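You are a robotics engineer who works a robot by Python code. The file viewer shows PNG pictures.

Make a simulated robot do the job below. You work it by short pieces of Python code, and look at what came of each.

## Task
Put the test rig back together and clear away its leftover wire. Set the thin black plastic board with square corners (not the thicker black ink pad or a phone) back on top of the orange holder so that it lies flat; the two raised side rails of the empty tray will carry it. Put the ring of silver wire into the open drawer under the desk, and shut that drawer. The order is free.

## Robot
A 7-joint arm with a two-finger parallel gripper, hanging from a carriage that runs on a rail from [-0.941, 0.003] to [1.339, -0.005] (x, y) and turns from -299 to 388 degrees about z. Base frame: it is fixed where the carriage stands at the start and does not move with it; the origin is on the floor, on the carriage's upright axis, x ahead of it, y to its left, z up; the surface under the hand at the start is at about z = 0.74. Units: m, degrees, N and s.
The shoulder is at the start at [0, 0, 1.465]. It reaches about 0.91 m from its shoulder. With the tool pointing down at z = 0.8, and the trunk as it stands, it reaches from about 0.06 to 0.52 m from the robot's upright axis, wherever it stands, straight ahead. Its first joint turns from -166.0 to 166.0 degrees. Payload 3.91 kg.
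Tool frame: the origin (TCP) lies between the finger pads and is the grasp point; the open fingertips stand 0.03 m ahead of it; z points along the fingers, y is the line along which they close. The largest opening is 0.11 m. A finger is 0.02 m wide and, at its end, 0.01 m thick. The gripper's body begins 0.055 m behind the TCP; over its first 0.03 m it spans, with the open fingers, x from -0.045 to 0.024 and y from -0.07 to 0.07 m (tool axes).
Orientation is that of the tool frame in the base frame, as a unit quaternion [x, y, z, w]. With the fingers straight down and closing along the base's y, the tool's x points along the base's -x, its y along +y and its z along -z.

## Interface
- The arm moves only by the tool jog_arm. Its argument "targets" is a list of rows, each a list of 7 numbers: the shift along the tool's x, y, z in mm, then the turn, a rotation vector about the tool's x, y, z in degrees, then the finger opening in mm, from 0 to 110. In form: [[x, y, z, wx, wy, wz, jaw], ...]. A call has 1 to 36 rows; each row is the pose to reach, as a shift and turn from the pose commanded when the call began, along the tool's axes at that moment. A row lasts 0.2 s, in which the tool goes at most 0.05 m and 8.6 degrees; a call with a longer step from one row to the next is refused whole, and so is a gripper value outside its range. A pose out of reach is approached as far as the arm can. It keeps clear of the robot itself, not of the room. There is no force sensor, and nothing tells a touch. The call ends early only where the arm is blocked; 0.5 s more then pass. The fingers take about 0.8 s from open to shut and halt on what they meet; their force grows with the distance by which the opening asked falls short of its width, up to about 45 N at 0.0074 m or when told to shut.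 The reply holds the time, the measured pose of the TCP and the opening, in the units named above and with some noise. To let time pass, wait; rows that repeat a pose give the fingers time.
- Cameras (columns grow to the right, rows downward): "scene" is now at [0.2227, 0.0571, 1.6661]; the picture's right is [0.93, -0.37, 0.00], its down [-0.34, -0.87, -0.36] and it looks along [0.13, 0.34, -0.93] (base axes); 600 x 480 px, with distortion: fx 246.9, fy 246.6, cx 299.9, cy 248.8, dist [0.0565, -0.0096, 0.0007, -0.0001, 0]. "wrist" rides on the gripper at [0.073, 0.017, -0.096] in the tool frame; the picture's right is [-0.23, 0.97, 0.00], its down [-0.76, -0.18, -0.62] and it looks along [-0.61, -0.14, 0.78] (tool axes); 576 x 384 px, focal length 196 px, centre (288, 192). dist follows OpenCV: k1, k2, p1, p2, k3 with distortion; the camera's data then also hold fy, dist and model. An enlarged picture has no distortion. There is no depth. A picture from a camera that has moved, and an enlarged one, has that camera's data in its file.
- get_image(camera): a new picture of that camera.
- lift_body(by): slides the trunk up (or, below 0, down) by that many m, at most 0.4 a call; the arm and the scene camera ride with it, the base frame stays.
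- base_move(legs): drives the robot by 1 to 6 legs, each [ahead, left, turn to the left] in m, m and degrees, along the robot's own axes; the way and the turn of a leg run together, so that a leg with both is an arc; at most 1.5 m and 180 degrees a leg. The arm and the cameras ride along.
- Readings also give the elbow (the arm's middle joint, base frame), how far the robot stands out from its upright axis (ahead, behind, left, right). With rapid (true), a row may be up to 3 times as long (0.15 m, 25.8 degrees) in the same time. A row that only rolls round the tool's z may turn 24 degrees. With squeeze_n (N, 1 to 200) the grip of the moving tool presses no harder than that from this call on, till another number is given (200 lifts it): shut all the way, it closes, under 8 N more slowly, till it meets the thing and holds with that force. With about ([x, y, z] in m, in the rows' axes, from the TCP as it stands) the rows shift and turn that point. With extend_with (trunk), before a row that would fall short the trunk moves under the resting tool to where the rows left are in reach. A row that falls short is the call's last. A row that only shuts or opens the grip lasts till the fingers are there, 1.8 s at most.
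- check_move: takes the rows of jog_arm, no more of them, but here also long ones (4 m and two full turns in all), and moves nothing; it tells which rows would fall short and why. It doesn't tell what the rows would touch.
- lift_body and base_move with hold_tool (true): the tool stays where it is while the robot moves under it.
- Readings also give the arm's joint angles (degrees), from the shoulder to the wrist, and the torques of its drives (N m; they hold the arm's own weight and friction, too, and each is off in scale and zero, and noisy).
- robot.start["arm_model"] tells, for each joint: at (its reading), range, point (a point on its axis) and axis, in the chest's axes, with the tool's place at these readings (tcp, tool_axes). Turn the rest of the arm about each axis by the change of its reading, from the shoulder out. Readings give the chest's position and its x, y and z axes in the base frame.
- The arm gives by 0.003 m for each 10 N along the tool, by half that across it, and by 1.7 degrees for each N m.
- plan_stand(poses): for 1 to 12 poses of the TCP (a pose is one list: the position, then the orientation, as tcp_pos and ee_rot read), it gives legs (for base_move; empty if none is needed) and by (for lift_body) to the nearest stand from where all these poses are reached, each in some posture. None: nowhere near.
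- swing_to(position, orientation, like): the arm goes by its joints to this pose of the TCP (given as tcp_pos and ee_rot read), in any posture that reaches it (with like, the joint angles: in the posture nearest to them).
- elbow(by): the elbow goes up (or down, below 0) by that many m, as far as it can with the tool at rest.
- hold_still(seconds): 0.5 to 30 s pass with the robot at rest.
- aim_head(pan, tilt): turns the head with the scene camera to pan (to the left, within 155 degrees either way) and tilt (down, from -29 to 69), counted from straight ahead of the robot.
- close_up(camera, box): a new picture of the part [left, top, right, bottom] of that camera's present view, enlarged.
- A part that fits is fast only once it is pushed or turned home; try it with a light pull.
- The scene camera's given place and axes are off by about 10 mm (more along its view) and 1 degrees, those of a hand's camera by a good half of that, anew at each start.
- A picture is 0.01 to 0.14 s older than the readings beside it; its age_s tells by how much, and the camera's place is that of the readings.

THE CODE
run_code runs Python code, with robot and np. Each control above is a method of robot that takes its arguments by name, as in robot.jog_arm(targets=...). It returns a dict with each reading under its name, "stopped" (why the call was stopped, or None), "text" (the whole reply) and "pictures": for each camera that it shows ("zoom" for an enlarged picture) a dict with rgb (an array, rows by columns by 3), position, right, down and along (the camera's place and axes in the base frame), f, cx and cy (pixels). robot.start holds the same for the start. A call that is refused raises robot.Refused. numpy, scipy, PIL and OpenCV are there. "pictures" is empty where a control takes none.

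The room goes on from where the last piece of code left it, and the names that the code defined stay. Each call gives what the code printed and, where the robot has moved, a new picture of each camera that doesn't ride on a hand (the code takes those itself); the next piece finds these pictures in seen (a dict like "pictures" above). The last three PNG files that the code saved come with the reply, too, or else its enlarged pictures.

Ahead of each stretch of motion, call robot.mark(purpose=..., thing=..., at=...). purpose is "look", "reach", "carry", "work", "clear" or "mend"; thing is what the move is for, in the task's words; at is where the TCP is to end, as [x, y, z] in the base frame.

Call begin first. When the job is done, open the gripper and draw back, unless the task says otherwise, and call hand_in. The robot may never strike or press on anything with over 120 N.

Request:
begin()

```text
The code runs in /workdir/runs/start0.
time_s: 0.0
tcp_pos: [0.3098, 0.3558, 1.0342]
ee_rot: [0.0, 1.0, 0.0, 0.0]
grip_width: 0.1104
joint angles: [-51.2, 17.1, 2.8, 96.6, -0.9, -113.7, 48.2]
joint torques: [-0.27, 13.76, 0.48, 7.24, 0.09, -0.14, 0.14]
elbow: [0.0886, 0.1075, 1.1355]
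trunk travel left (down, up): [-0.387, 0.193]
robot x, y, heading: [0.0002, -0.0008, 0.0]
stands out: [0.364, 0.1, 0.425, 0.1]
chest position: [-0.0007, 0.0007, 1.4636]
chest axes: [[1.0, 0.0, 0.0], [0.0, 1.0, 0.0], [0.0, 0.0, 1.0]]
head pan, tilt: [68.3, 68.8]
at 0 s; pictures: scene
```

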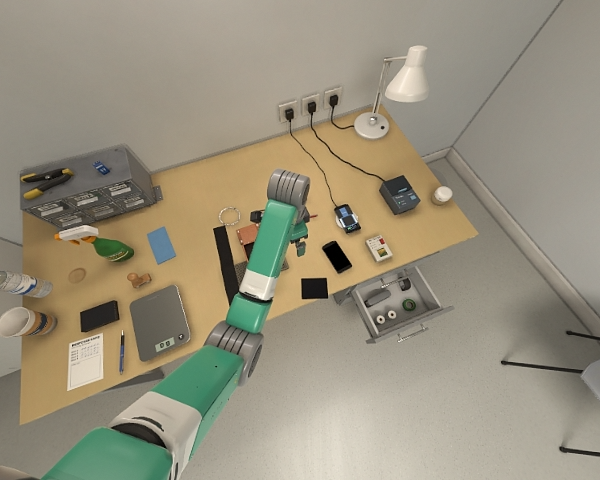

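```python
import numpy as np, cv2
from PIL import Image
print(robot.start.keys())
for k,v in robot.start.items():
    if k!='pictures': print(k, v)
for k,v in robot.start['pictures'].items():
    print(k,{a:b for a,b in v.items() if a!='rgb'})
r=robot.get_image(camera='wrist')
w=r['pictures']['wrist']
print({a:b for a,b in w.items() if a!='rgb'})
Image.fromarray(w['rgb']).resize((1152,768),Image.LANCZOS).save('w0.png')
z=robot.close_up(camera='scene',box=[200,180,360,310])
Image.fromarray(z['pictures']['zoom']['rgb']).save('z0.png')
print({a:b for a,b in z['pictures']['zoom'].items() if a!='rgb'}, z['pictures']['zoom']['rgb'].shape)
z2=robot.close_up(camera='scene',box=[320,240,480,360])
Image.fromarray(z2['pictures']['zoom']['rgb']).save('z1.png')
```

```text
dict_keys(['stopped', 'text', 'time_s', 'tcp_pos', 'ee_rot', 'grip_width', 'joint angles', 'joint torques', 'elbow', 'trunk travel left (down, up)', 'robot x, y, heading', 'stands out', 'chest position', 'chest axes', 'head pan, tilt', 'pictures', 'arm_model'])
stopped None
text time_s: 0.0
tcp_pos: [0.3098, 0.3558, 1.0342]
ee_rot: [0.0, 1.0, 0.0, 0.0]
grip_width: 0.1104
joint angles: [-51.2, 17.1, 2.8, 96.6, -0.9, -113.7, 48.2]
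joint torques: [-0.27, 13.76, 0.48, 7.24, 0.09, -0.14, 0.14]
elbow: [0.0886, 0.1075, 1.1355]
trunk travel left (down, up): [-0.387, 0.193]
robot x, y, heading: [0.0002, -0.0008, 0.0]
stands out: [0.364, 0.1, 0.425, 0.1]
chest position: [-0.0007, 0.0007, 1.4636]
chest axes: [[1.0, 0.0, 0.0], [0.0, 1.0, 0.0], [0.0, 0.0, 1.0]]
head pan, tilt: [68.3, 68.8]
time_s 0.0
tcp_pos [0.3098, 0.3558, 1.0342]
ee_rot [0.0, 1.0, 0.0, 0.0]
grip_width 0.1104
joint angles [-51.2, 17.1, 2.8, 96.6, -0.9, -113.7, 48.2]
joint torques [-0.27, 13.76, 0.48, 7.24, 0.09, -0.14, 0.14]
elbow [0.0886, 0.1075, 1.1355]
trunk travel left (down, up) [-0.387, 0.193]
robot x, y, heading [0.0002, -0.0008, 0.0]
stands out [0.364, 0.1, 0.425, 0.1]
chest position [-0.0007, 0.0007, 1.4636]
chest axes [[1.0, 0.0, 0.0], [0.0, 1.0, 0.0], [0.0, 0.0, 1.0]]
head pan, tilt [68.3, 68.8]
arm_model {'at': [-51.23, 17.09, 2.83, 96.61, -0.91, -113.69, 48.17], 'range': [[-164.0, 164.0], [-66.0, 124.0], [-147.0, 147.0], [2.0, 147.0], [-164.0, 164.0], [-115.0, 115.0], [-172.0, 172.0]], 'point': [[0.0, 0.0, 0.1028], [0.0, 0.0, 0.0], [0.0196, 0.0244, -0.1019], [0.0893, 0.1083, -0.3289], [0.1662, 0.1951, -0.319], [0.3093, 0.3549, -0.2249], [0.3093, 0.3548, -0.2949]], 'axis': [[0.0, 0.0, -1.0], [0.7797, -0.6262, 0.0], [0.184, 0.2291, -0.9558], [0.7492, -0.6622, -0.0145], [0.6109, 0.6823, 0.4016], [0.745, -0.667, -0.0001], [-0.0001, -0.0001, -1.0]], 'slides': [False, False, False, False, False, False, False], 'tcp': [0.3093, 0.3548, -0.4299], 'tool_axes': [[-1.0, 0.0002, 0.0001], [0.0002, 1.0, -0.0001], [-0.0001, -0.0001, -1.0]]}
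scene {'position': array([0.2227, 0.0571, 1.6661]), 'right': array([ 0.9293, -0.3692,  0.    ]), 'down': array([-0.3441, -0.8662, -0.3624]), 'along': array([ 0.1338,  0.3368, -0.932 ]), 'f': 246.9, 'cx': 299.9, 'cy': 248.8, 'fy': 246.6, 'dist': array([ 0.0565, -0.0096,  0.0007, -0.0001,  0.    ]), 'model': 'radial', 'age_s': 0.048}
wrist {'position': array([0.2377, 0.3716, 1.1308]), 'right': array([2.276e-01, 9.738e-01, 6.000e-04]), 'down': array([ 0.7624, -0.1785,  0.6221]), 'along': array([ 0.6059, -0.1412, -0.7829]), 'f': 195.5, 'cx': 288.0, 'cy': 192.0, 'age_s': 0.051}
{'position': array([0.2377, 0.3716, 1.1308]), 'right': array([2.276e-01, 9.738e-01, 6.000e-04]), 'down': array([ 0.7624, -0.1785,  0.6221]), 'along': array([ 0.6059, -0.1412, -0.7829]), 'f': 195.5, 'cx': 288.0, 'cy': 192.0, 'age_s': 0.051}
{'position': array([0.2227, 0.0571, 1.6661]), 'right': array([ 0.9293, -0.3692,  0.    ]), 'down': array([-0.3441, -0.8662, -0.3624]), 'along': array([ 0.1338,  0.3368, -0.932 ]), 'f': 911.5, 'cx': 372.0, 'cy': 253.3, 'age_s': 0.048} (479, 600, 3)
at 0 s; pictures: w0.png, z0.png, z1.png
```

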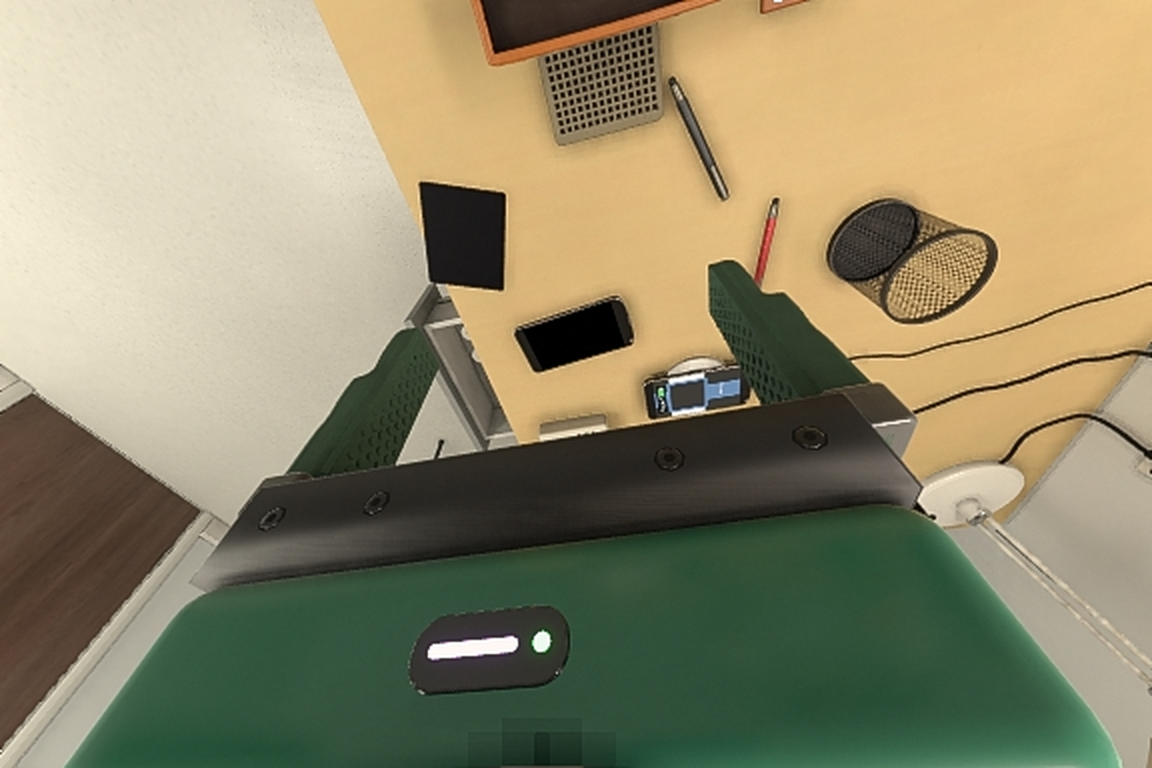

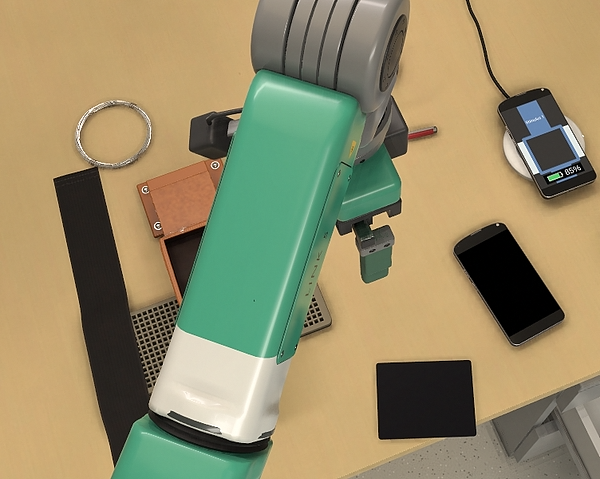

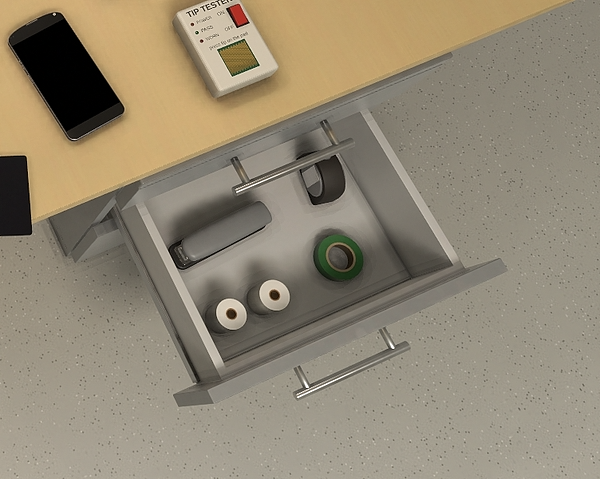

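```python
from scipy.spatial.transform import Rotation as Rot
def ray(c,u,v):
    if 'dist' in c:
        K=np.array([[c['f'],0,c['cx']],[0,c.get('fy',c['f']),c['cy']],[0,0,1]])
        p=cv2.undistortPoints(np.array([[[u,v]]],float),K,np.array(c['dist']))[0,0]
        x,y=p
    else:
        x=(u-c['cx'])/c['f'];y=(v-c['cy'])/c['f']
    d=np.array(c['along'])+x*np.array(c['right'])+y*np.array(c['down'])
    return np.array(c['position']),d/np.linalg.norm(d)
def hit(c,u,v,z):
    o,d=ray(c,u,v); return o+d*(z-o[2])/d[2]
def proj(c,P):
    P=np.array(P,float)-c['position']
    x=P@c['right']/(P@c['along']);y=P@c['down']/(P@c['along'])
    if 'dist' in c:
        k1,k2,p1,p2,k3=c['dist'];r2=x*x+y*y
        s=1+k1*r2+k2*r2*r2+k3*r2**3
        x,y=x*s+2*p1*x*y+p2*(r2+2*x*x), y*s+p1*(r2+2*y*y)+2*p2*x*y
        return np.array([c['cx']+c['f']*x,c['cy']+c.get('fy',c['f'])*y])
    return np.array([c['cx']+c['f']*x,c['cy']+c['f']*y])
def tri(obs):
    A=np.zeros((3,3));b=np.zeros(3)
    for c,u,v in obs:
        o,d=ray(c,u,v);M=np.eye(3)-np.outer(d,d);A+=M;b+=M@o
    P=np.linalg.solve(A,b)
    return P,[np.round(proj(c,P)-[u,v],1) for c,u,v in obs]
def zoom(cam,box,name=None):
    z=robot.close_up(camera=cam,box=list(box))['pictures']['zoom']
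    if name: Image.fromarray(z['rgb']).save(name)
    return z
np.set_printoptions(precision=4,suppress=True)
Z0=z['pictures']['zoom'];Z1=z2['pictures']['zoom'];W0=w;S0=robot.start['pictures']['scene']
for n,p in dict(b1=(376,362),b2=(471,360),b3=(476,435),b4=(378,439),ring=(113,134),ringL=(75,134),ringR=(151,134),edge1=(345,478),edge2=(599,378)).items():
    print(n,hit(Z0,*p,0.745))
for n,p in dict(b1=(505,192),b2=(503,290),b3=(429,282),b4=(419,182)).items():
    print(n,hit(W0,p[0]/2,p[1]/2,0.745))
for a,b in [((376,362),(505,192)),((471,360),(503,290)),((476,435),(429,282)),((378,439),(419,182))]:
    print(tri([(Z0,*a),(W0,b[0]/2,b[1]/2)]))
za=zoom('scene',[290,262,340,312],'za.png')
zb=zoom('scene',[205,195,285,275],'zb.png')
zc=zoom('wrist',[190,0,390,160],'zc.png')
```

```text
b1 [0.3142 0.2761 0.745 ]
b2 [0.4065 0.2417 0.745 ]
b3 [0.3798 0.169  0.745 ]
b4 [0.2866 0.2017 0.745 ]
ring [0.134  0.6351 0.745 ]
ringL [0.0936 0.6511 0.745 ]
ringR [0.1743 0.6191 0.745 ]
edge1 [0.242  0.1781 0.745 ]
edge2 [0.5213 0.1757 0.745 ]
b1 [0.3051 0.2899 0.745 ]
b2 [0.395  0.2557 0.745 ]
b3 [0.3689 0.1836 0.745 ]
b4 [0.2798 0.2179 0.745 ]
(array([0.3142, 0.2834, 0.7118]), [array([-2.6,  1.6]), array([0.7, 1.7])])
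(array([0.4104, 0.247 , 0.7134]), [array([-1.7,  1.7]), array([0.7, 0.9])])
(array([0.3811, 0.1713, 0.7186]), [array([-2.4,  2. ]), array([0.9, 1.3])])
(array([0.2859, 0.2061, 0.7152]), [array([-2.4,  1.2]), array([0.7, 1.5])])
at 0 s; pictures: za.png, zb.png, zc.png
```

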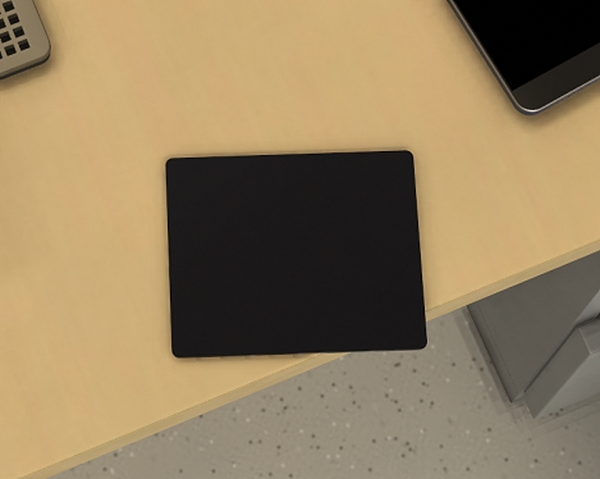

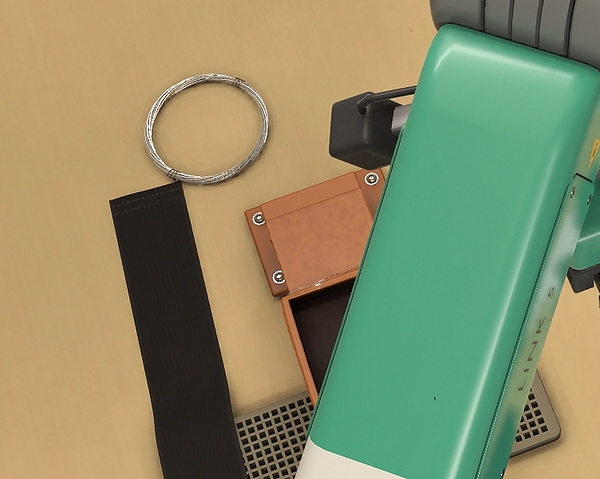

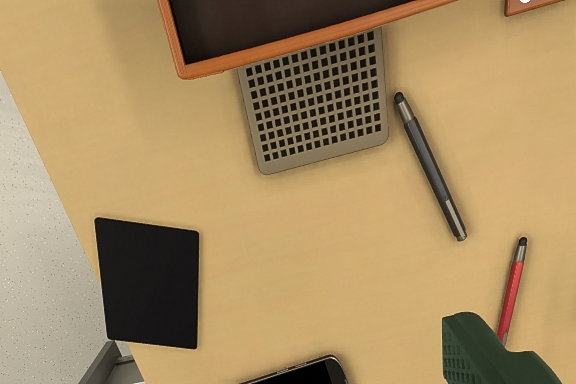

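```python
from scipy.spatial.transform import Slerp
RD=Rot.from_quat([0,1,0,0])
def Ryaw(a): return Rot.from_euler('z',a,degrees=True)*RD
cmd={'p':np.array(robot.start['tcp_pos']),'R':RD,'jaw':110.0}
last=robot.start
def torows(path):
    R0=cmd['R'];p0=cmd['p']
    return [[*map(float,R0.inv().apply(p-p0)*1000),*map(float,(R0.inv()*R).as_rotvec(degrees=True)),float(j)] for p,R,j in path]
def mkpath(wps,v=0.04,w=7.0,smooth=0.03,nmin=2):
    # wps: list of (p,R,jaw); one flowing path with eased ends and rounded corners
    P=[cmd['p']]+[np.array(a[0],float) for a in wps];Rs=[cmd['R']]+[a[1] for a in wps];J=[cmd['jaw']]+[a[2] for a in wps]
    L=[max(np.linalg.norm(P[i+1]-P[i])/v,np.degrees((Rs[i].inv()*Rs[i+1]).magnitude())/w,1e-3) for i in range(len(wps))]
    s=np.r_[0,np.cumsum(L)];T=s[-1]
    ramp=min(2.0,T)
    n=max(nmin,int(np.ceil(T+ramp)))
    t=np.arange(1,n+1)/n*(T+ramp)
    def S(t):
        if t<ramp: return t*t/(2*ramp)
        if t>T: return T-(T+ramp-t)**2/(2*ramp)
        return t-ramp/2
    sl=Slerp(s,Rot.concatenate(Rs));P=np.array(P)
    def pos(q): return np.array([np.interp(q,s,P[:,k]) for k in range(3)])
    out=[]
    for tt in t:
        q=min(max(S(tt),0),T)
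        h=min(smooth/v,q,T-q)
        p=np.mean([pos(q+d) for d in np.linspace(-h,h,9)],axis=0)
        out.append((p,sl(q),float(np.interp(q,s,J))))
    return out
def show(r):
    print('t',r['time_s'],'tcp',r['tcp_pos'],'cmd',cmd['p'],'rot err',np.round((Rot.from_quat(r['ee_rot'])*cmd['R'].inv()).as_rotvec(degrees=True),2),'grip',r['grip_width'],'stopped',r['stopped'])
    print('  q',r['joint angles'],'tau',r['joint torques'],'elbow',r['elbow'],'chest',r['chest position'],'base',r['robot x, y, heading'])
def run(path,**kw):
    global last
    r=robot.jog_arm(targets=torows(path),**kw)
    cmd['p'],cmd['R'],cmd['jaw']=np.array(path[-1][0]),path[-1][1],path[-1][2]
    last=r;show(r)
    if r['stopped']: print(r['text'])
    return r
def check(path):
    r=robot.check_move(targets=torows(path));print(r['text']);return r
def pic(cam,name=None,s=2):
    c=robot.get_image(camera=cam)['pictures'][cam]
    if name: Image.fromarray(c['rgb']).resize((c['rgb'].shape[1]*s,c['rgb'].shape[0]*s),Image.LANCZOS).save(name)
    return c
# keep sharp start views for later triangulation
W0b=zoom('wrist',[195,80,291,144+8])
W0t=zoom('wrist',[230,0,422,128])
check([(np.array([0.345,0.230,0.86]),Ryaw(-20.4),100),(np.array([0.345,0.230,0.768]),Ryaw(-20.4),100)])
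path=mkpath([([0.345,0.230,0.86],Ryaw(-20.4),100)])
robot.mark(purpose='reach',thing='thin black plastic board',at=[0.345,0.230,0.772])
r=run(path)
W1=pic('wrist','w1.png')
S1=pic('scene')
Zh=zoom('scene',[220,205,310,290],'zh.png')
```

```text
every row is in reach
t 2.4 tcp [0.344, 0.2299, 0.8629] cmd [0.345 0.23  0.86 ] rot err [-0.09  0.13 -0.11] grip 0.0999 stopped None
  q [-42.4, 5.6, 9.5, 82.8, -0.9, -88.4, 53.4] tau [-0.49, 10.71, 0.18, 8.42, 0.05, -0.1, 0.1] elbow [0.0558, 0.0446, 1.1154] chest [-0.0007, 0.0007, 1.4636] base [0.0002, -0.0008, 0.0]
at 2 s; pictures: scene, w1.png, zh.png
```

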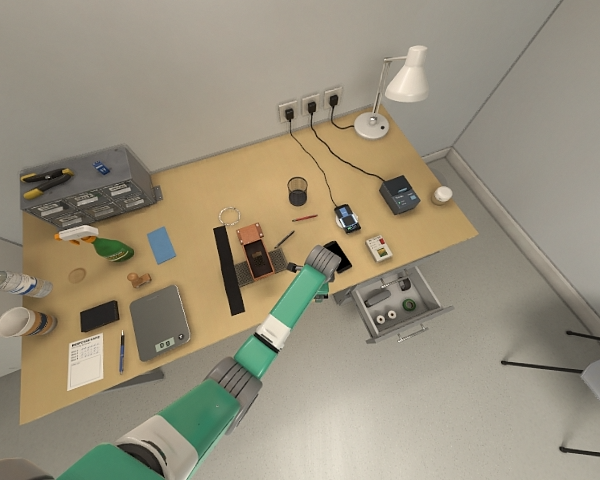

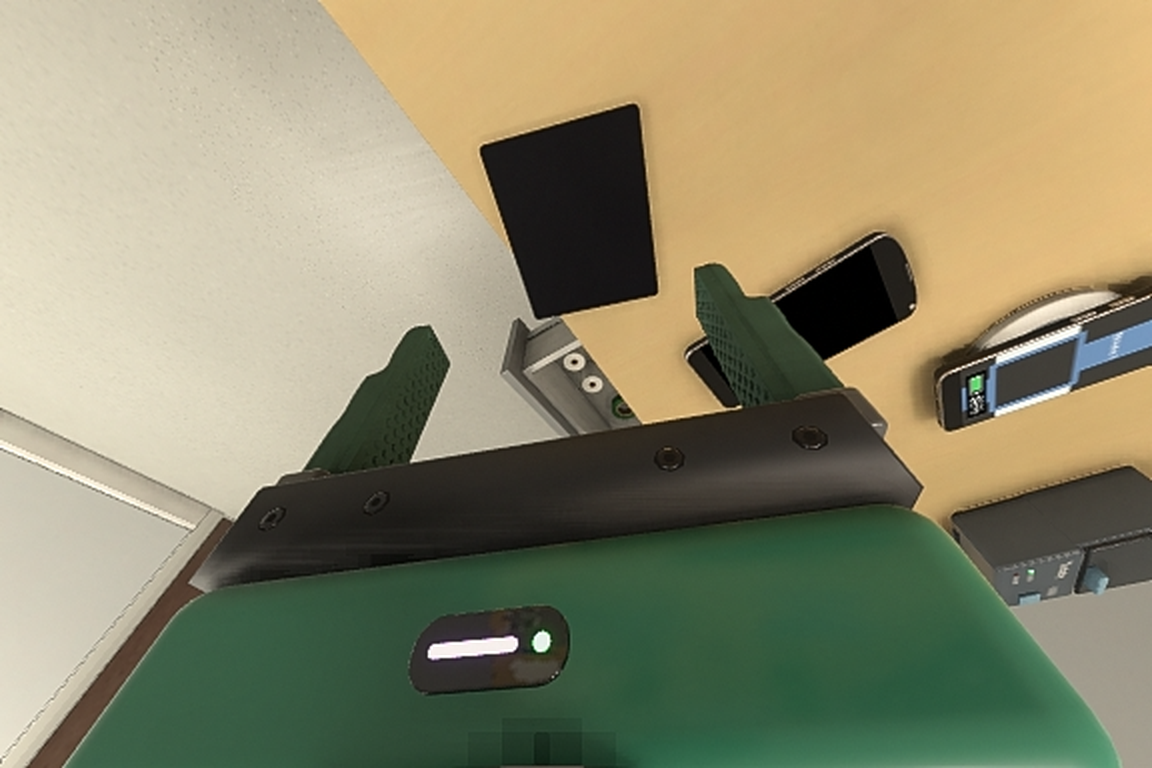

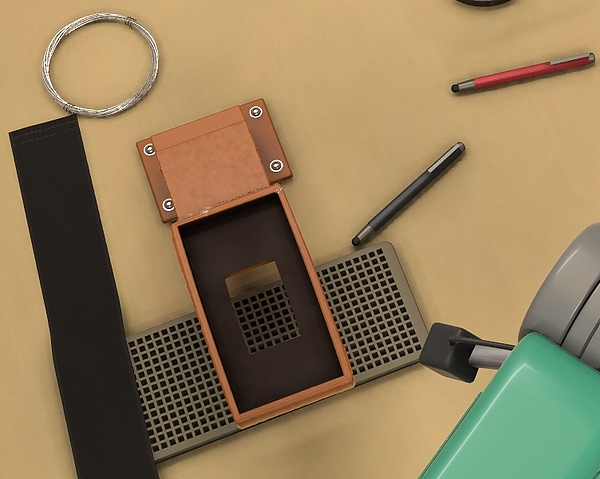

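```python
Zh2=zoom('scene',[232,232,292,284])
Image.fromarray(Zh2['rgb']).resize((1200,958),Image.LANCZOS).save('zh2.png')
W1b=zoom('wrist',[200,40,380,170])
Image.fromarray(W1b['rgb']).resize((1152,768),Image.LANCZOS).save('w1b.png')
Image.fromarray(W0t['rgb']).resize((1152,768),Image.LANCZOS).save('w0t.png')
print(Zh2['rgb'].shape,W1b['rgb'].shape,W0t['rgb'].shape)
```

```text
(479, 600, 3) (384, 576, 3) (384, 576, 3)
at 2 s; pictures: zh2.png, w1b.png, w0t.png
```

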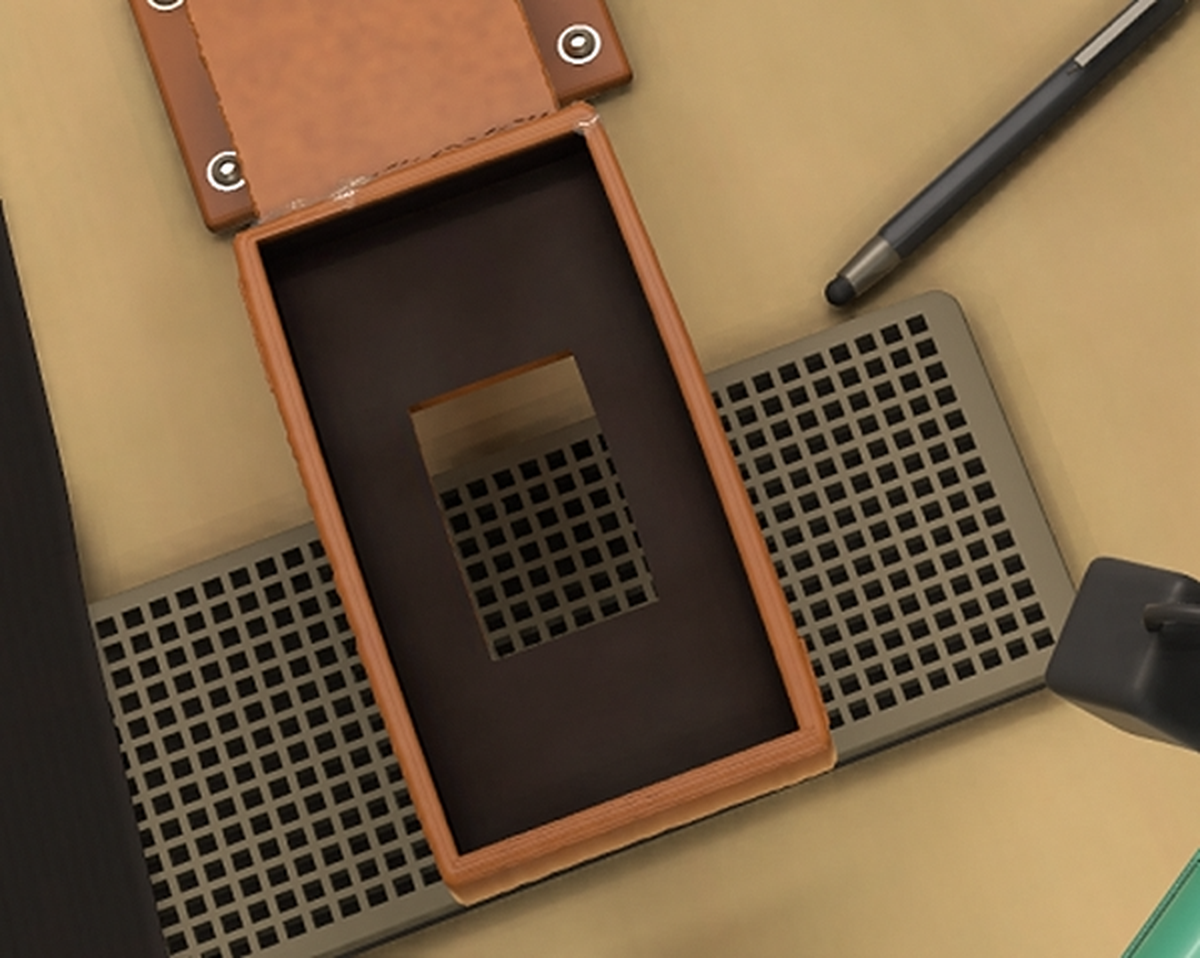

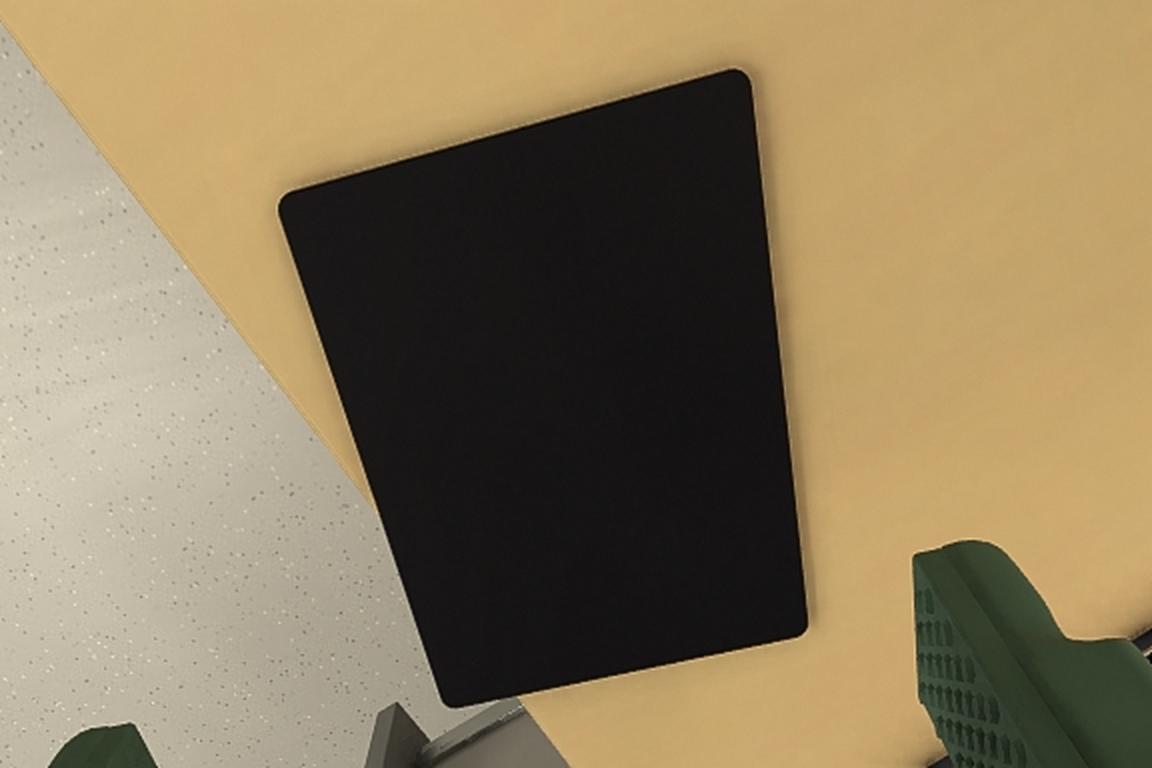

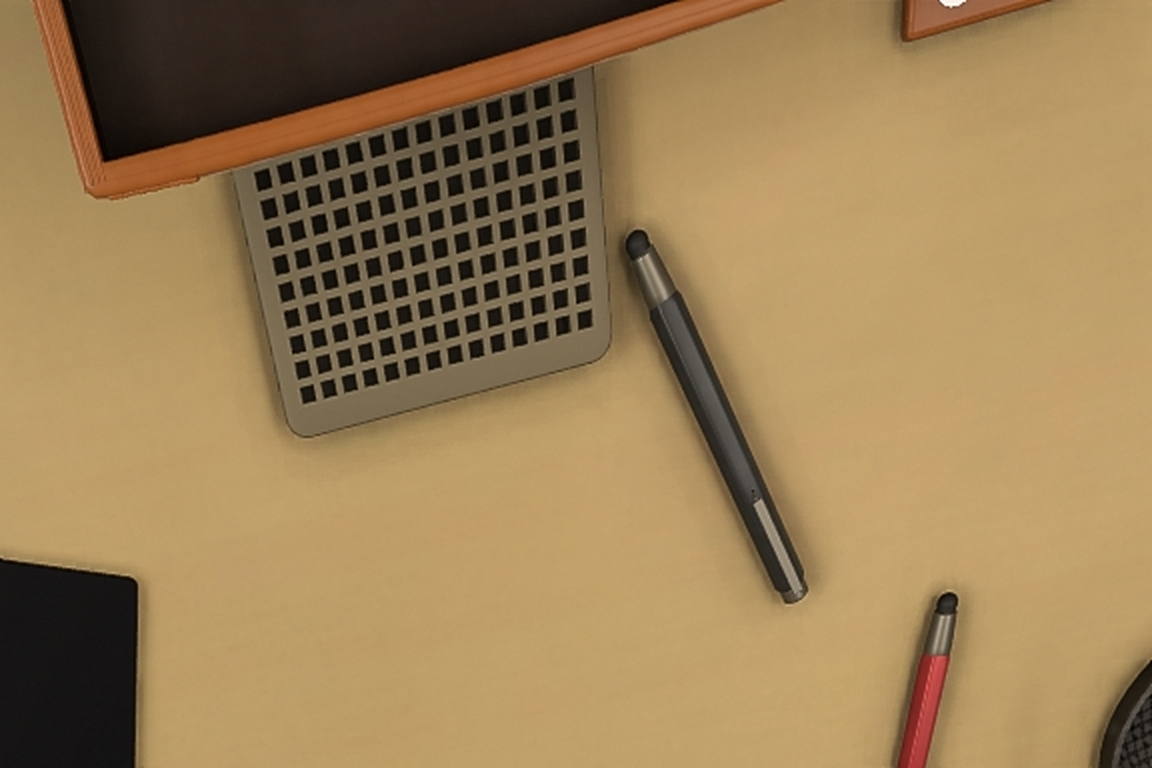

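```python
def readings(n=6):
    out=[];cams=[]
    for i in range(n):
        r=robot.get_image(camera='wrist')
        cams.append(r['pictures']['wrist'])
        out.append(r)
    return out,cams
o,cams=readings(4)
print(o[0].keys());print(o[0]['text'])
for c in cams: print(c['position'],c['along'],c['right'])
def corners(c,thr=45,seed=None):
    g=c['rgb'].astype(float).max(2)
    m=(g<thr).astype(np.uint8)
    n,lab=cv2.connectedComponents(m)
    k=lab[int(seed[1]),int(seed[0])]
    cs,_=cv2.findContours((lab==k).astype(np.uint8),cv2.RETR_EXTERNAL,cv2.CHAIN_APPROX_NONE)
    ct=max(cs,key=len)[:,0].astype(float)
    ap=cv2.approxPolyDP(ct.astype(np.float32)[:,None],12,True)[:,0]
    lines=[]
    for i in range(len(ap)):
        a,b=ap[i],ap[(i+1)%len(ap)];d=(b-a)/np.linalg.norm(b-a);nn=np.array([-d[1],d[0]])
        t=(ct-a)@d/np.linalg.norm(b-a);e=np.abs((ct-a)@nn)
        q=ct[(t>0.12)&(t<0.88)&(e<8)]
        mu=q.mean(0);u=np.linalg.svd(q-mu)[2][0];nn=np.array([-u[1],u[0]])
        if nn@(mu-ct.mean(0))<0: nn=-nn
        lines.append((nn,nn@mu+0.5))
    return np.array([np.linalg.solve(np.array([lines[i-1][0],lines[i][0]]),[lines[i-1][1],lines[i][1]]) for i in range(len(lines))])+0.5
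cA=corners(za,80,(300,250));cB=corners(W1b,80,(280,200));cC=corners(zc,80,(150,280))
print(cA,cB,cC,sep='\n')
for c,cc in((za,cA),(W1b,cB),(zc,cC)):
    P=np.array([hit(c,*p,0.743) for p in cc]);print(P,P.mean(0),[round(np.linalg.norm(P[i]-P[i-1]),4) for i in range(4)])
print(tri([(Zh2,797/2,727/2),(W0t,105/2,160/2)]))
print(tri([(Zh2,838/2,293/2),(W0t,638/2,242/2)]))
```

```text
dict_keys(['stopped', 'text', 'taken', 'pictures'])
taken
[0.2822 0.2704 0.9579] [ 0.5175 -0.3459 -0.7827] [ 0.5523  0.8336 -0.0033]
[0.2822 0.2704 0.9579] [ 0.5175 -0.3459 -0.7827] [ 0.5523  0.8336 -0.0033]
[0.2822 0.2704 0.9579] [ 0.5175 -0.3459 -0.7827] [ 0.5523  0.8336 -0.0033]
[0.2822 0.2704 0.9579] [ 0.5175 -0.3459 -0.7827] [ 0.5523  0.8336 -0.0033]
[[412.7081 150.3961]
 [165.6394 158.2561]
 [172.1188 358.3079]
 [427.5783 349.075 ]]
[[374.6745  31.9385]
 [136.363   98.269 ]
 [222.7531 355.4527]
 [404.8779 317.3951]]
[[ 94.0766 216.8516]
 [107.505  339.1948]
 [197.0507 349.5732]
 [199.3581 231.2881]]
[[0.407  0.2423 0.743 ]
 [0.314  0.2757 0.743 ]
 [0.287  0.2011 0.743 ]
 [0.3803 0.1679 0.743 ]] [0.3471 0.2217 0.743 ] [np.float64(0.0791), np.float64(0.0988), np.float64(0.0794), np.float64(0.0991)]
[[0.3056 0.2876 0.743 ]
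 [0.2787 0.2158 0.743 ]
 [0.3686 0.1824 0.743 ]
 [0.3951 0.254  0.743 ]] [0.337  0.2349 0.743 ] [np.float64(0.0956), np.float64(0.0767), np.float64(0.0958), np.float64(0.0764)]
[[0.279  0.2171 0.743 ]
 [0.3704 0.1829 0.743 ]
 [0.3975 0.2559 0.743 ]
 [0.3063 0.2903 0.743 ]] [0.3383 0.2365 0.743 ] [np.float64(0.0782), np.float64(0.0976), np.float64(0.0779), np.float64(0.0975)]
(array([0.2197, 0.3233, 0.8045]), [array([-8.5,  1.8]), array([ 1.7, 10.3])])
(array([0.2649, 0.4567, 0.6789]), [array([-3.7,  1.6]), array([0.4, 3.7])])
at 2 s; pictures: none, as the robot has not moved
```

```python
fR=zoom('wrist',[320,120,416,184]);fL=zoom('wrist',[160,150,256,214])
def Tool(r): return np.array(r['tcp_pos']),Rot.from_quat(r['ee_rot'])
def draw(c,pts,name,s=2,col=(255,0,0)):
    im=np.array(Image.fromarray(c['rgb']).resize((c['rgb'].shape[1]*s,c['rgb'].shape[0]*s),Image.LANCZOS))
    for P in pts:
        u,v=proj(c,P)*s
        if abs(u)<1e4 and abs(v)<1e4: cv2.drawMarker(im,(int(round(u)),int(round(v))),col,cv2.MARKER_CROSS,14,1)
    Image.fromarray(im).save(name)
p,R=Tool(last)
tips=[p+R.apply([x,y,0.03]) for x in(-0.01,0.01) for y in(-0.05,0.05,-0.06,0.06)]
def gam(c,g=0.6):
    d=dict(c);d['rgb']=(255*(c['rgb']/255.)**g).astype(np.uint8);return d
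draw(gam(fR),tips,'fR.png');draw(gam(fL),tips,'fL.png')
print(R.inv().apply(W1['position']-p),R.inv().apply(W1['along']),R.inv().apply(W1['right']))
p0,R0=Tool(robot.start)
print(R0.inv().apply(W0['position']-p0),R0.inv().apply(W0['along']),R0.inv().apply(W0['right']))
print({a:b for a,b in fR.items() if a!='rgb'})
```

```text
[ 0.0722  0.0161 -0.0949] [-0.6071 -0.1409  0.7821] [-0.2253  0.9743  0.0007]
[ 0.0721  0.0158 -0.0966] [-0.6059 -0.1412  0.7829] [-0.2276  0.9738 -0.0006]
{'position': array([0.2822, 0.2704, 0.9579]), 'right': array([ 0.5523,  0.8336, -0.0033]), 'down': array([ 0.6537, -0.4305,  0.6224]), 'along': array([ 0.5175, -0.3459, -0.7827]), 'f': 1173.3, 'cx': -192.0, 'cy': 432.0, 'age_s': 0.027}
at 2 s; pictures: fR.png, fL.png
```

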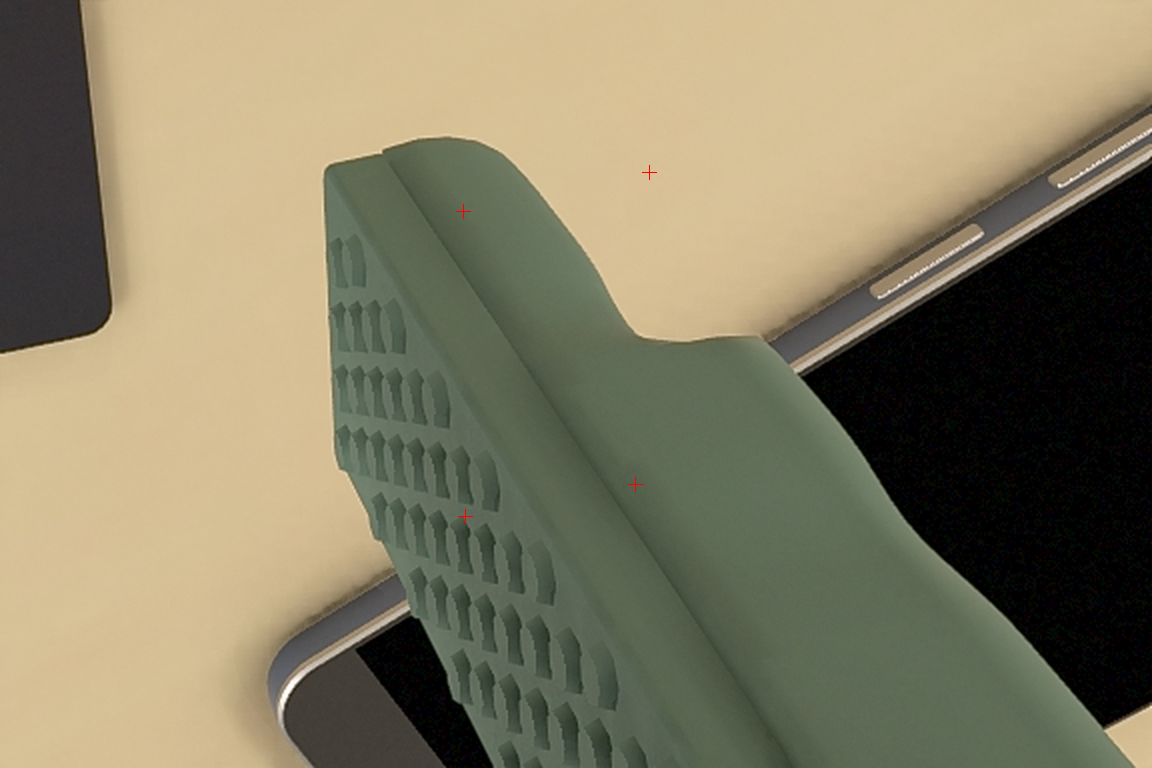

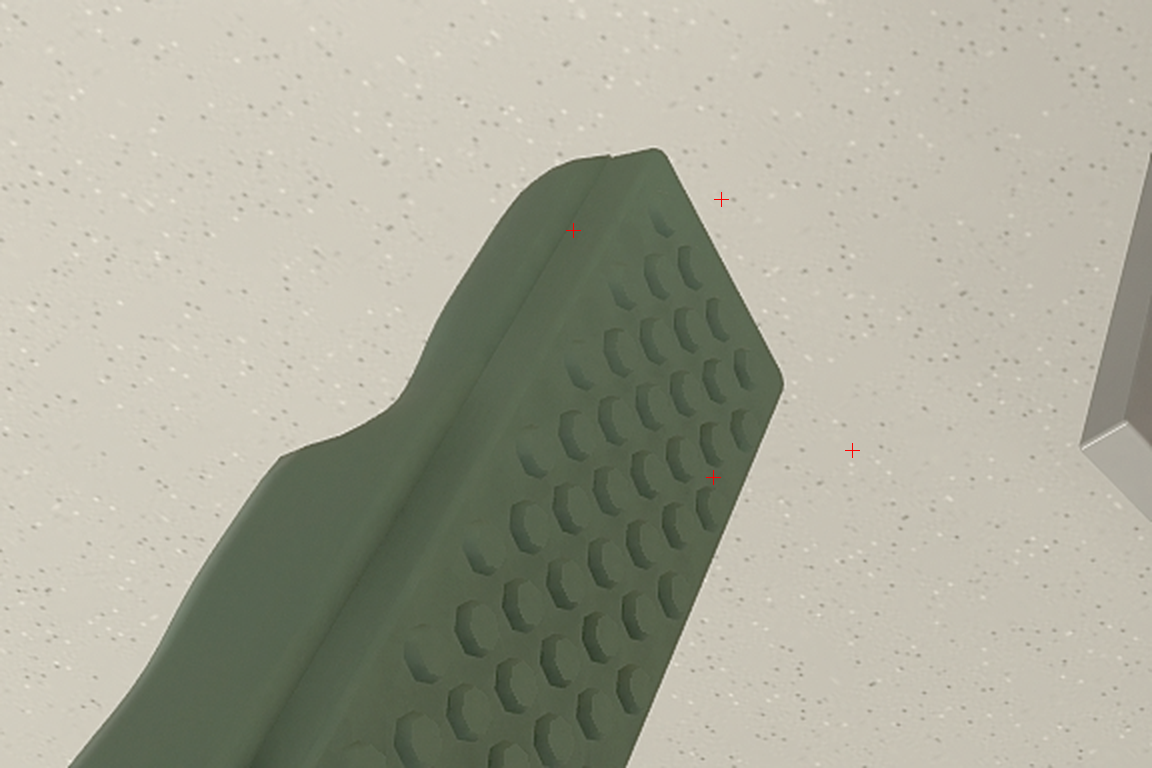

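```python
from scipy.optimize import least_squares
def camR(c):
    M=np.array([c['right'],c['down'],c['along']]).T
    return Rot.from_matrix(M)
# nominal wrist mount in the tool frame
MP=np.array([0.073,0.017,-0.096])
MR=Rot.concatenate([Tool(robot.start)[1].inv()*camR(W0),Tool(last)[1].inv()*camR(W1)]).mean()
print(MR.as_matrix().T)
MP=np.array([0.0724,0.0163,-0.0958])
def corr(c,d,e=None):
    R=camR(c);p=np.array(c['position'])+R.apply(d[:3]);R=R*Rot.from_rotvec(d[3:6])
    if e is not None:
        p=p+e[:3];R=Rot.from_rotvec(e[3:])*R
    M=R.as_matrix();o=dict(c);o.update(position=p,right=M[:,0],down=M[:,1],along=M[:,2]);return o
def intool(c):
    M=MR.as_matrix();o=dict(c);o.update(position=MP,right=M[:,0],down=M[:,1],along=M[:,2]);return o
OBS=[]  # (kind, view id, cam, point name, u, v, sigma px)
def add(kind,view,c,name,u,v,s=1.0): OBS.append((kind,view,c,name,u,v,s))
for n,p in zip(['b2','b1','b4','b3'],cA): add('s','S0',za,n,*p,1.0)
for n,p in zip(['b1','b4','b3','b2'],cB): add('w','W1',W1b,n,*p,0.7)
for n,p in zip(['b4','b3','b2','b1'],cC): add('w','W0',zc,n,*p,0.7)
add('s','S0',Zh2,'tray_nr',797/2,727/2,1.5);add('w','W0',W0t,'tray_nr',105/2,160/2,1.5)
add('s','S0',Zh2,'sty',838/2,293/2,1.5);add('w','W0',W0t,'sty',638/2,242/2,1.5)
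FING=[(fR,1,0.04995,324/2,164/2),(fR,-1,0.04995,336/2,468/2),(fL,1,-0.04995,661/2,146/2),(fL,-1,-0.04995,786/2,385/2)]
PLANE={'board':['b1','b2','b3','b4']}
def BA(verbose=True,extra=None):
    global DW,DS,PTS,EV
    names=sorted({o[3] for o in OBS});views=sorted({o[1] for o in OBS})
    X0=[]
    for n in names:
        ob=[(o[2],o[4],o[5]) for o in OBS if o[3]==n]
        X0.append(PTS[n] if n in PTS else (tri(ob)[0] if len({o[1] for o in OBS if o[3]==n})>1 else hit(*ob[0],0.74)))
    x0=np.r_[np.zeros(14+6*len(views)),np.ravel(X0)]
    def un(x):
        return x[:6],x[6:12],x[12:14],dict(zip(views,x[14:14+6*len(views)].reshape(-1,6))),dict(zip(names,x[14+6*len(views):].reshape(-1,3)))
    def f(x):
        dw,ds,fg,ev,P=un(x);r=[dw[:3]/0.005,dw[3:]/np.radians(0.6),ds[:3]/0.01,ds[3:]/np.radians(1),fg/0.001]
        for v in views: r+=[ev[v][:3]/0.0007,ev[v][3:]/np.radians(0.12)]
        for k,v,c,n,u,vv,s in OBS: r.append((proj(corr(c,dw if k=='w' else ds,ev[v]),P[n])-[u,vv])/s)
        for c,sx,y,u,v in FING: r.append((proj(corr(intool(c),dw),[sx*(0.01+fg[0]),y,0.03+fg[1]])-[u,v])/2.0)
        for k,ns in PLANE.items():
            zz=np.array([P[n][2] for n in ns]);r.append((zz-zz.mean())/0.0002)
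        if extra: r.append(np.ravel(extra(P)))
        return np.concatenate(r)
    s=least_squares(f,x0,x_scale=0.001,loss='soft_l1',f_scale=2)
    DW,DS,fg,EV,PTS=un(s.x)
    sd=np.sqrt(np.diag(np.linalg.pinv(s.jac.T@s.jac)));SD=un(sd)
    if verbose:
        print('cost',s.cost,'DW',DW[:3],np.degrees(DW[3:]),'DS',DS[:3],np.degrees(DS[3:]),'fg',fg)
        for n in names: print(n,PTS[n],SD[4][n])
    return s
PTS={}
s=BA()
B=np.array([PTS[n] for n in['b1','b2','b3','b4']]);print(B.mean(0),[np.linalg.norm(B[i]-B[i-1]) for i in range(4)],np.degrees(np.arctan2(*(B[1]-B[0]+B[2]-B[3])[1::-1])))
```

```text
[[-0.2264  0.974   0.0001]
 [-0.7622 -0.1771 -0.6227]
 [-0.6065 -0.141   0.7825]]
cost 4.2895588206587325 DW [ 0.0059  0.0039 -0.0046] [ 0.0302  0.0179 -0.2366] DS [-0.0019 -0.0048 -0.001 ] [ 0.4974 -0.426   0.6403] fg [-0.0001  0.0002]
b1 [0.3096 0.293  0.7394] [0.0011 0.001  0.0025]
b2 [0.403  0.2583 0.7394] [0.0016 0.0012 0.0025]
b3 [0.3756 0.1834 0.7395] [0.0014 0.0015 0.0025]
b4 [0.2818 0.2179 0.7394] [0.0011 0.0012 0.0025]
sty [0.2606 0.451  0.7393] [0.0015 0.0022 0.0071]
tray_nr [0.2189 0.3315 0.8305] [0.001  0.0009 0.0034]
[0.3425 0.2382 0.7394] [np.float64(0.08012031537951604), np.float64(0.09971953451860315), np.float64(0.07977252045870774), np.float64(0.09994928303429305)] -20.303024597327365
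at 2 s; pictures: none, as the robot has not moved
```

```python
def cw(c,view=None): return corr(c,DW,EV.get(view))
def cs(c): return corr(c,DS,EV.get('S0'))
T=np.array([hit(cs(Zh2),u/2,v/2,0.8305) for u,v in [(257,240),(587,133),(797,727),(458,857)]]);print('tray inner',T,T.mean(0))
To=np.array([hit(cs(Zh2),u/2,v/2,0.8305) for u,v in [(235,232),(595,110),(828,735),(445,882)]]);print('tray outer',To,To.mean(0))
print('desk edge',[hit(cw(W1b,'W1'),u/2,v/2,0.736) for u,v in[(0,22),(375,503),(520,698),(568,766)]])
path=mkpath([([0.3425,0.2382,0.774],Ryaw(-20.3),92)],v=0.03)
r=run(path)
W2=pic('wrist','w2.png')
W2b=zoom('wrist',[170,30,410,190]);Image.fromarray(gam(W2b)['rgb']).resize((1152,768),Image.LANCZOS).save('w2b.png')
print(W2['position'])
```

```text
tray inner [[0.153  0.4678 0.8305]
 [0.2218 0.4648 0.8305]
 [0.2188 0.3315 0.8305]
 [0.1506 0.3318 0.8305]] [0.1861 0.399  0.8305]
tray outer [[0.1495 0.4712 0.8305]
 [0.2249 0.469  0.8305]
 [0.2238 0.3277 0.8305]
 [0.1468 0.3281 0.8305]] [0.1863 0.399  0.8305]
desk edge [array([0.2403, 0.1972, 0.736 ]), array([0.3321, 0.1984, 0.736 ]), array([0.3835, 0.1977, 0.736 ]), array([0.404, 0.197, 0.736])]
t 3.7 tcp [0.3434, 0.238, 0.7775] cmd [0.3425 0.2382 0.774 ] rot err [ 0.04  0.23 -0.21] grip 0.092 stopped None
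  q [-41.6, 10.5, 9.0, 61.8, -1.5, -72.3, 53.7] tau [-0.25, 11.15, 0.56, 7.59, 0.15, -0.07, 0.04] elbow [0.0808, 0.059, 1.1199] chest [-0.0007, 0.0007, 1.4636] base [0.0002, -0.0008, 0.0]
[0.2804 0.2777 0.8716]
at 4 s; pictures: scene, w2.png, w2b.png
```

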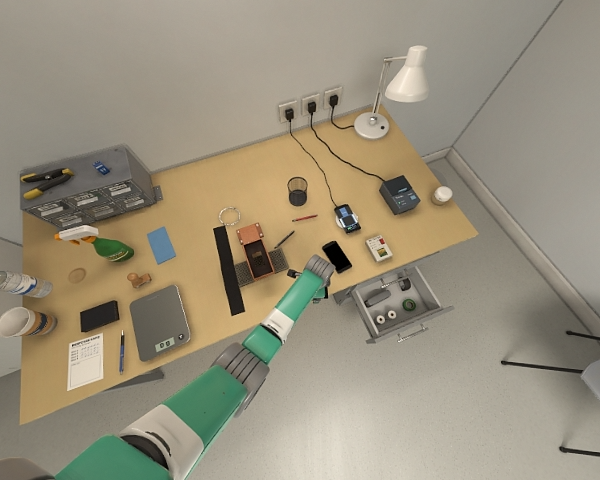

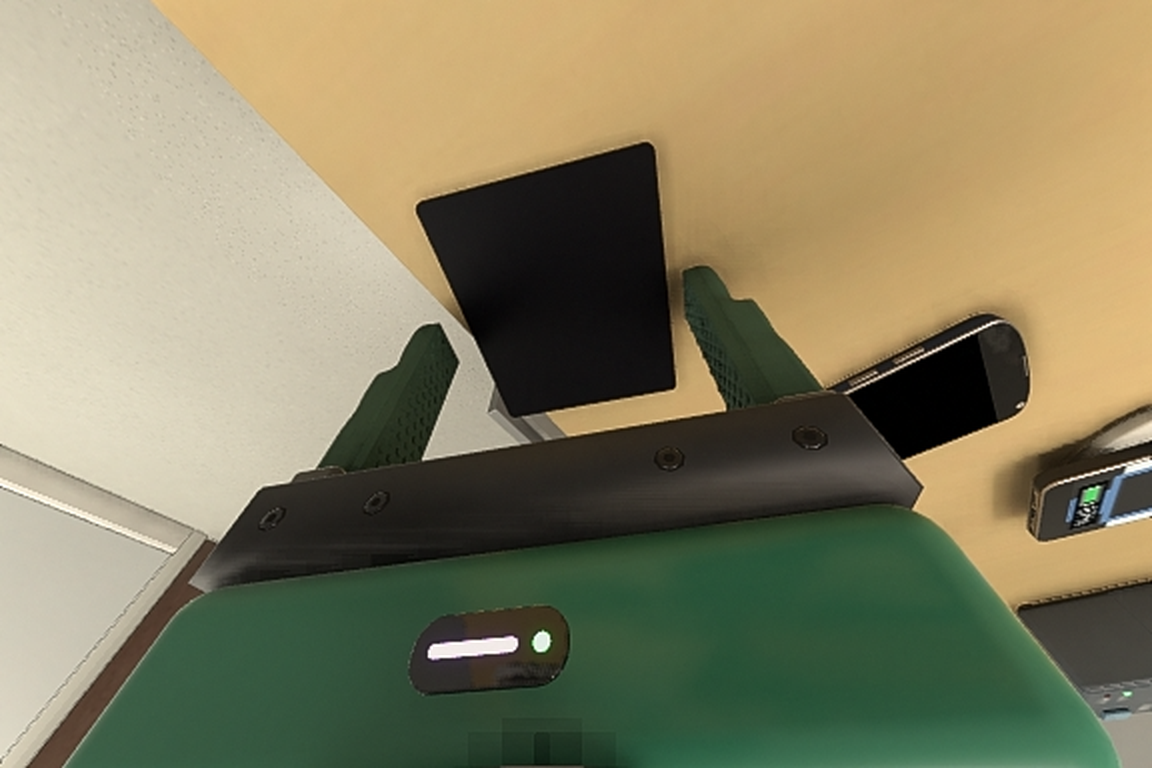

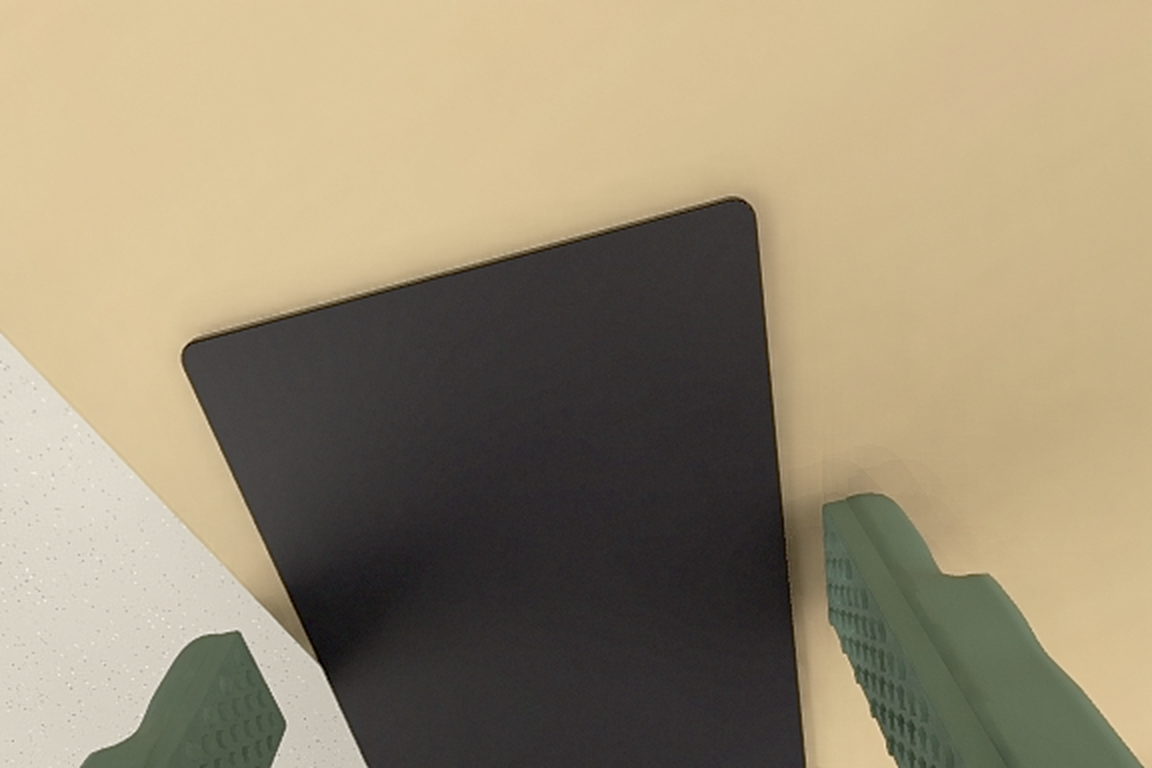

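```python
W2c=zoom('wrist',[175,60,400,215])
cD=corners(W2c,85,(300,200));print(cD)
e1=zoom('wrist',[200,65,296,129]);Image.fromarray(e1['rgb'][120:300,20:290]).resize((1080,720),Image.BICUBIC).save('e1.png')
g1=zoom('wrist',[310,120,406,184]);g2=zoom('wrist',[170,140,266,204])
Image.fromarray(gam(g1)['rgb']).resize((1152,768),Image.LANCZOS).save('g1.png')
Image.fromarray(gam(g2)['rgb']).resize((1152,768),Image.LANCZOS).save('g2.png')
print(e1['rgb'][180:235,200].tolist())
```

```text
[[ 85.8695 103.0991]
 [148.1945 239.0318]
 [141.1848 240.1621]
 [188.491  319.1538]
 [183.4949 357.8746]
 [230.2232 384.8491]
 [228.516  366.4168]
 [410.1068 334.3832]
 [412.9455 216.3353]
 [478.4827 359.6738]
 [361.165  382.2301]
 [575.9564 385.1916]
 [575.7308 307.466 ]
 [506.0403 222.3281]
 [484.8684 222.7495]
 [455.2042 177.0802]
 [401.3553 189.2801]
 [386.1671  23.6459]]
[[12, 8, 0], [12, 10, 8], [15, 14, 14], [26, 25, 25], [26, 25, 25], [25, 24, 24], [27, 26, 26], [28, 26, 25], [28, 26, 25], [27, 25, 25], [27, 25, 25], [28, 26, 25], [28, 25, 25], [27, 25, 25], [28, 26, 25], [26, 24, 24], [27, 25, 26], [27, 25, 26], [27, 26, 26], [26, 24, 25], [26, 24, 25], [27, 25, 26], [26, 25, 26], [26, 25, 26], [27, 25, 26], [27, 25, 26], [27, 25, 26], [27, 25, 26], [27, 25, 25], [26, 24, 24], [27, 25, 25], [26, 25, 25], [28, 26, 26], [28, 25, 25], [27, 24, 25], [27, 25, 25], [26, 24, 24], [28, 25, 25], [26, 24, 25], [26, 25, 25], [28, 26, 26], [27, 26, 25], [28, 26, 26], [27, 25, 26], [28, 26, 27], [27, 26, 26], [26, 24, 24], [27, 25, 25], [28, 25, 25], [26, 24, 24], [27, 25, 25], [27, 25, 25], [26, 25, 25], [26, 25, 24], [26, 24, 24]]
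at 4 s; pictures: e1.png, g1.png, g2.png
```

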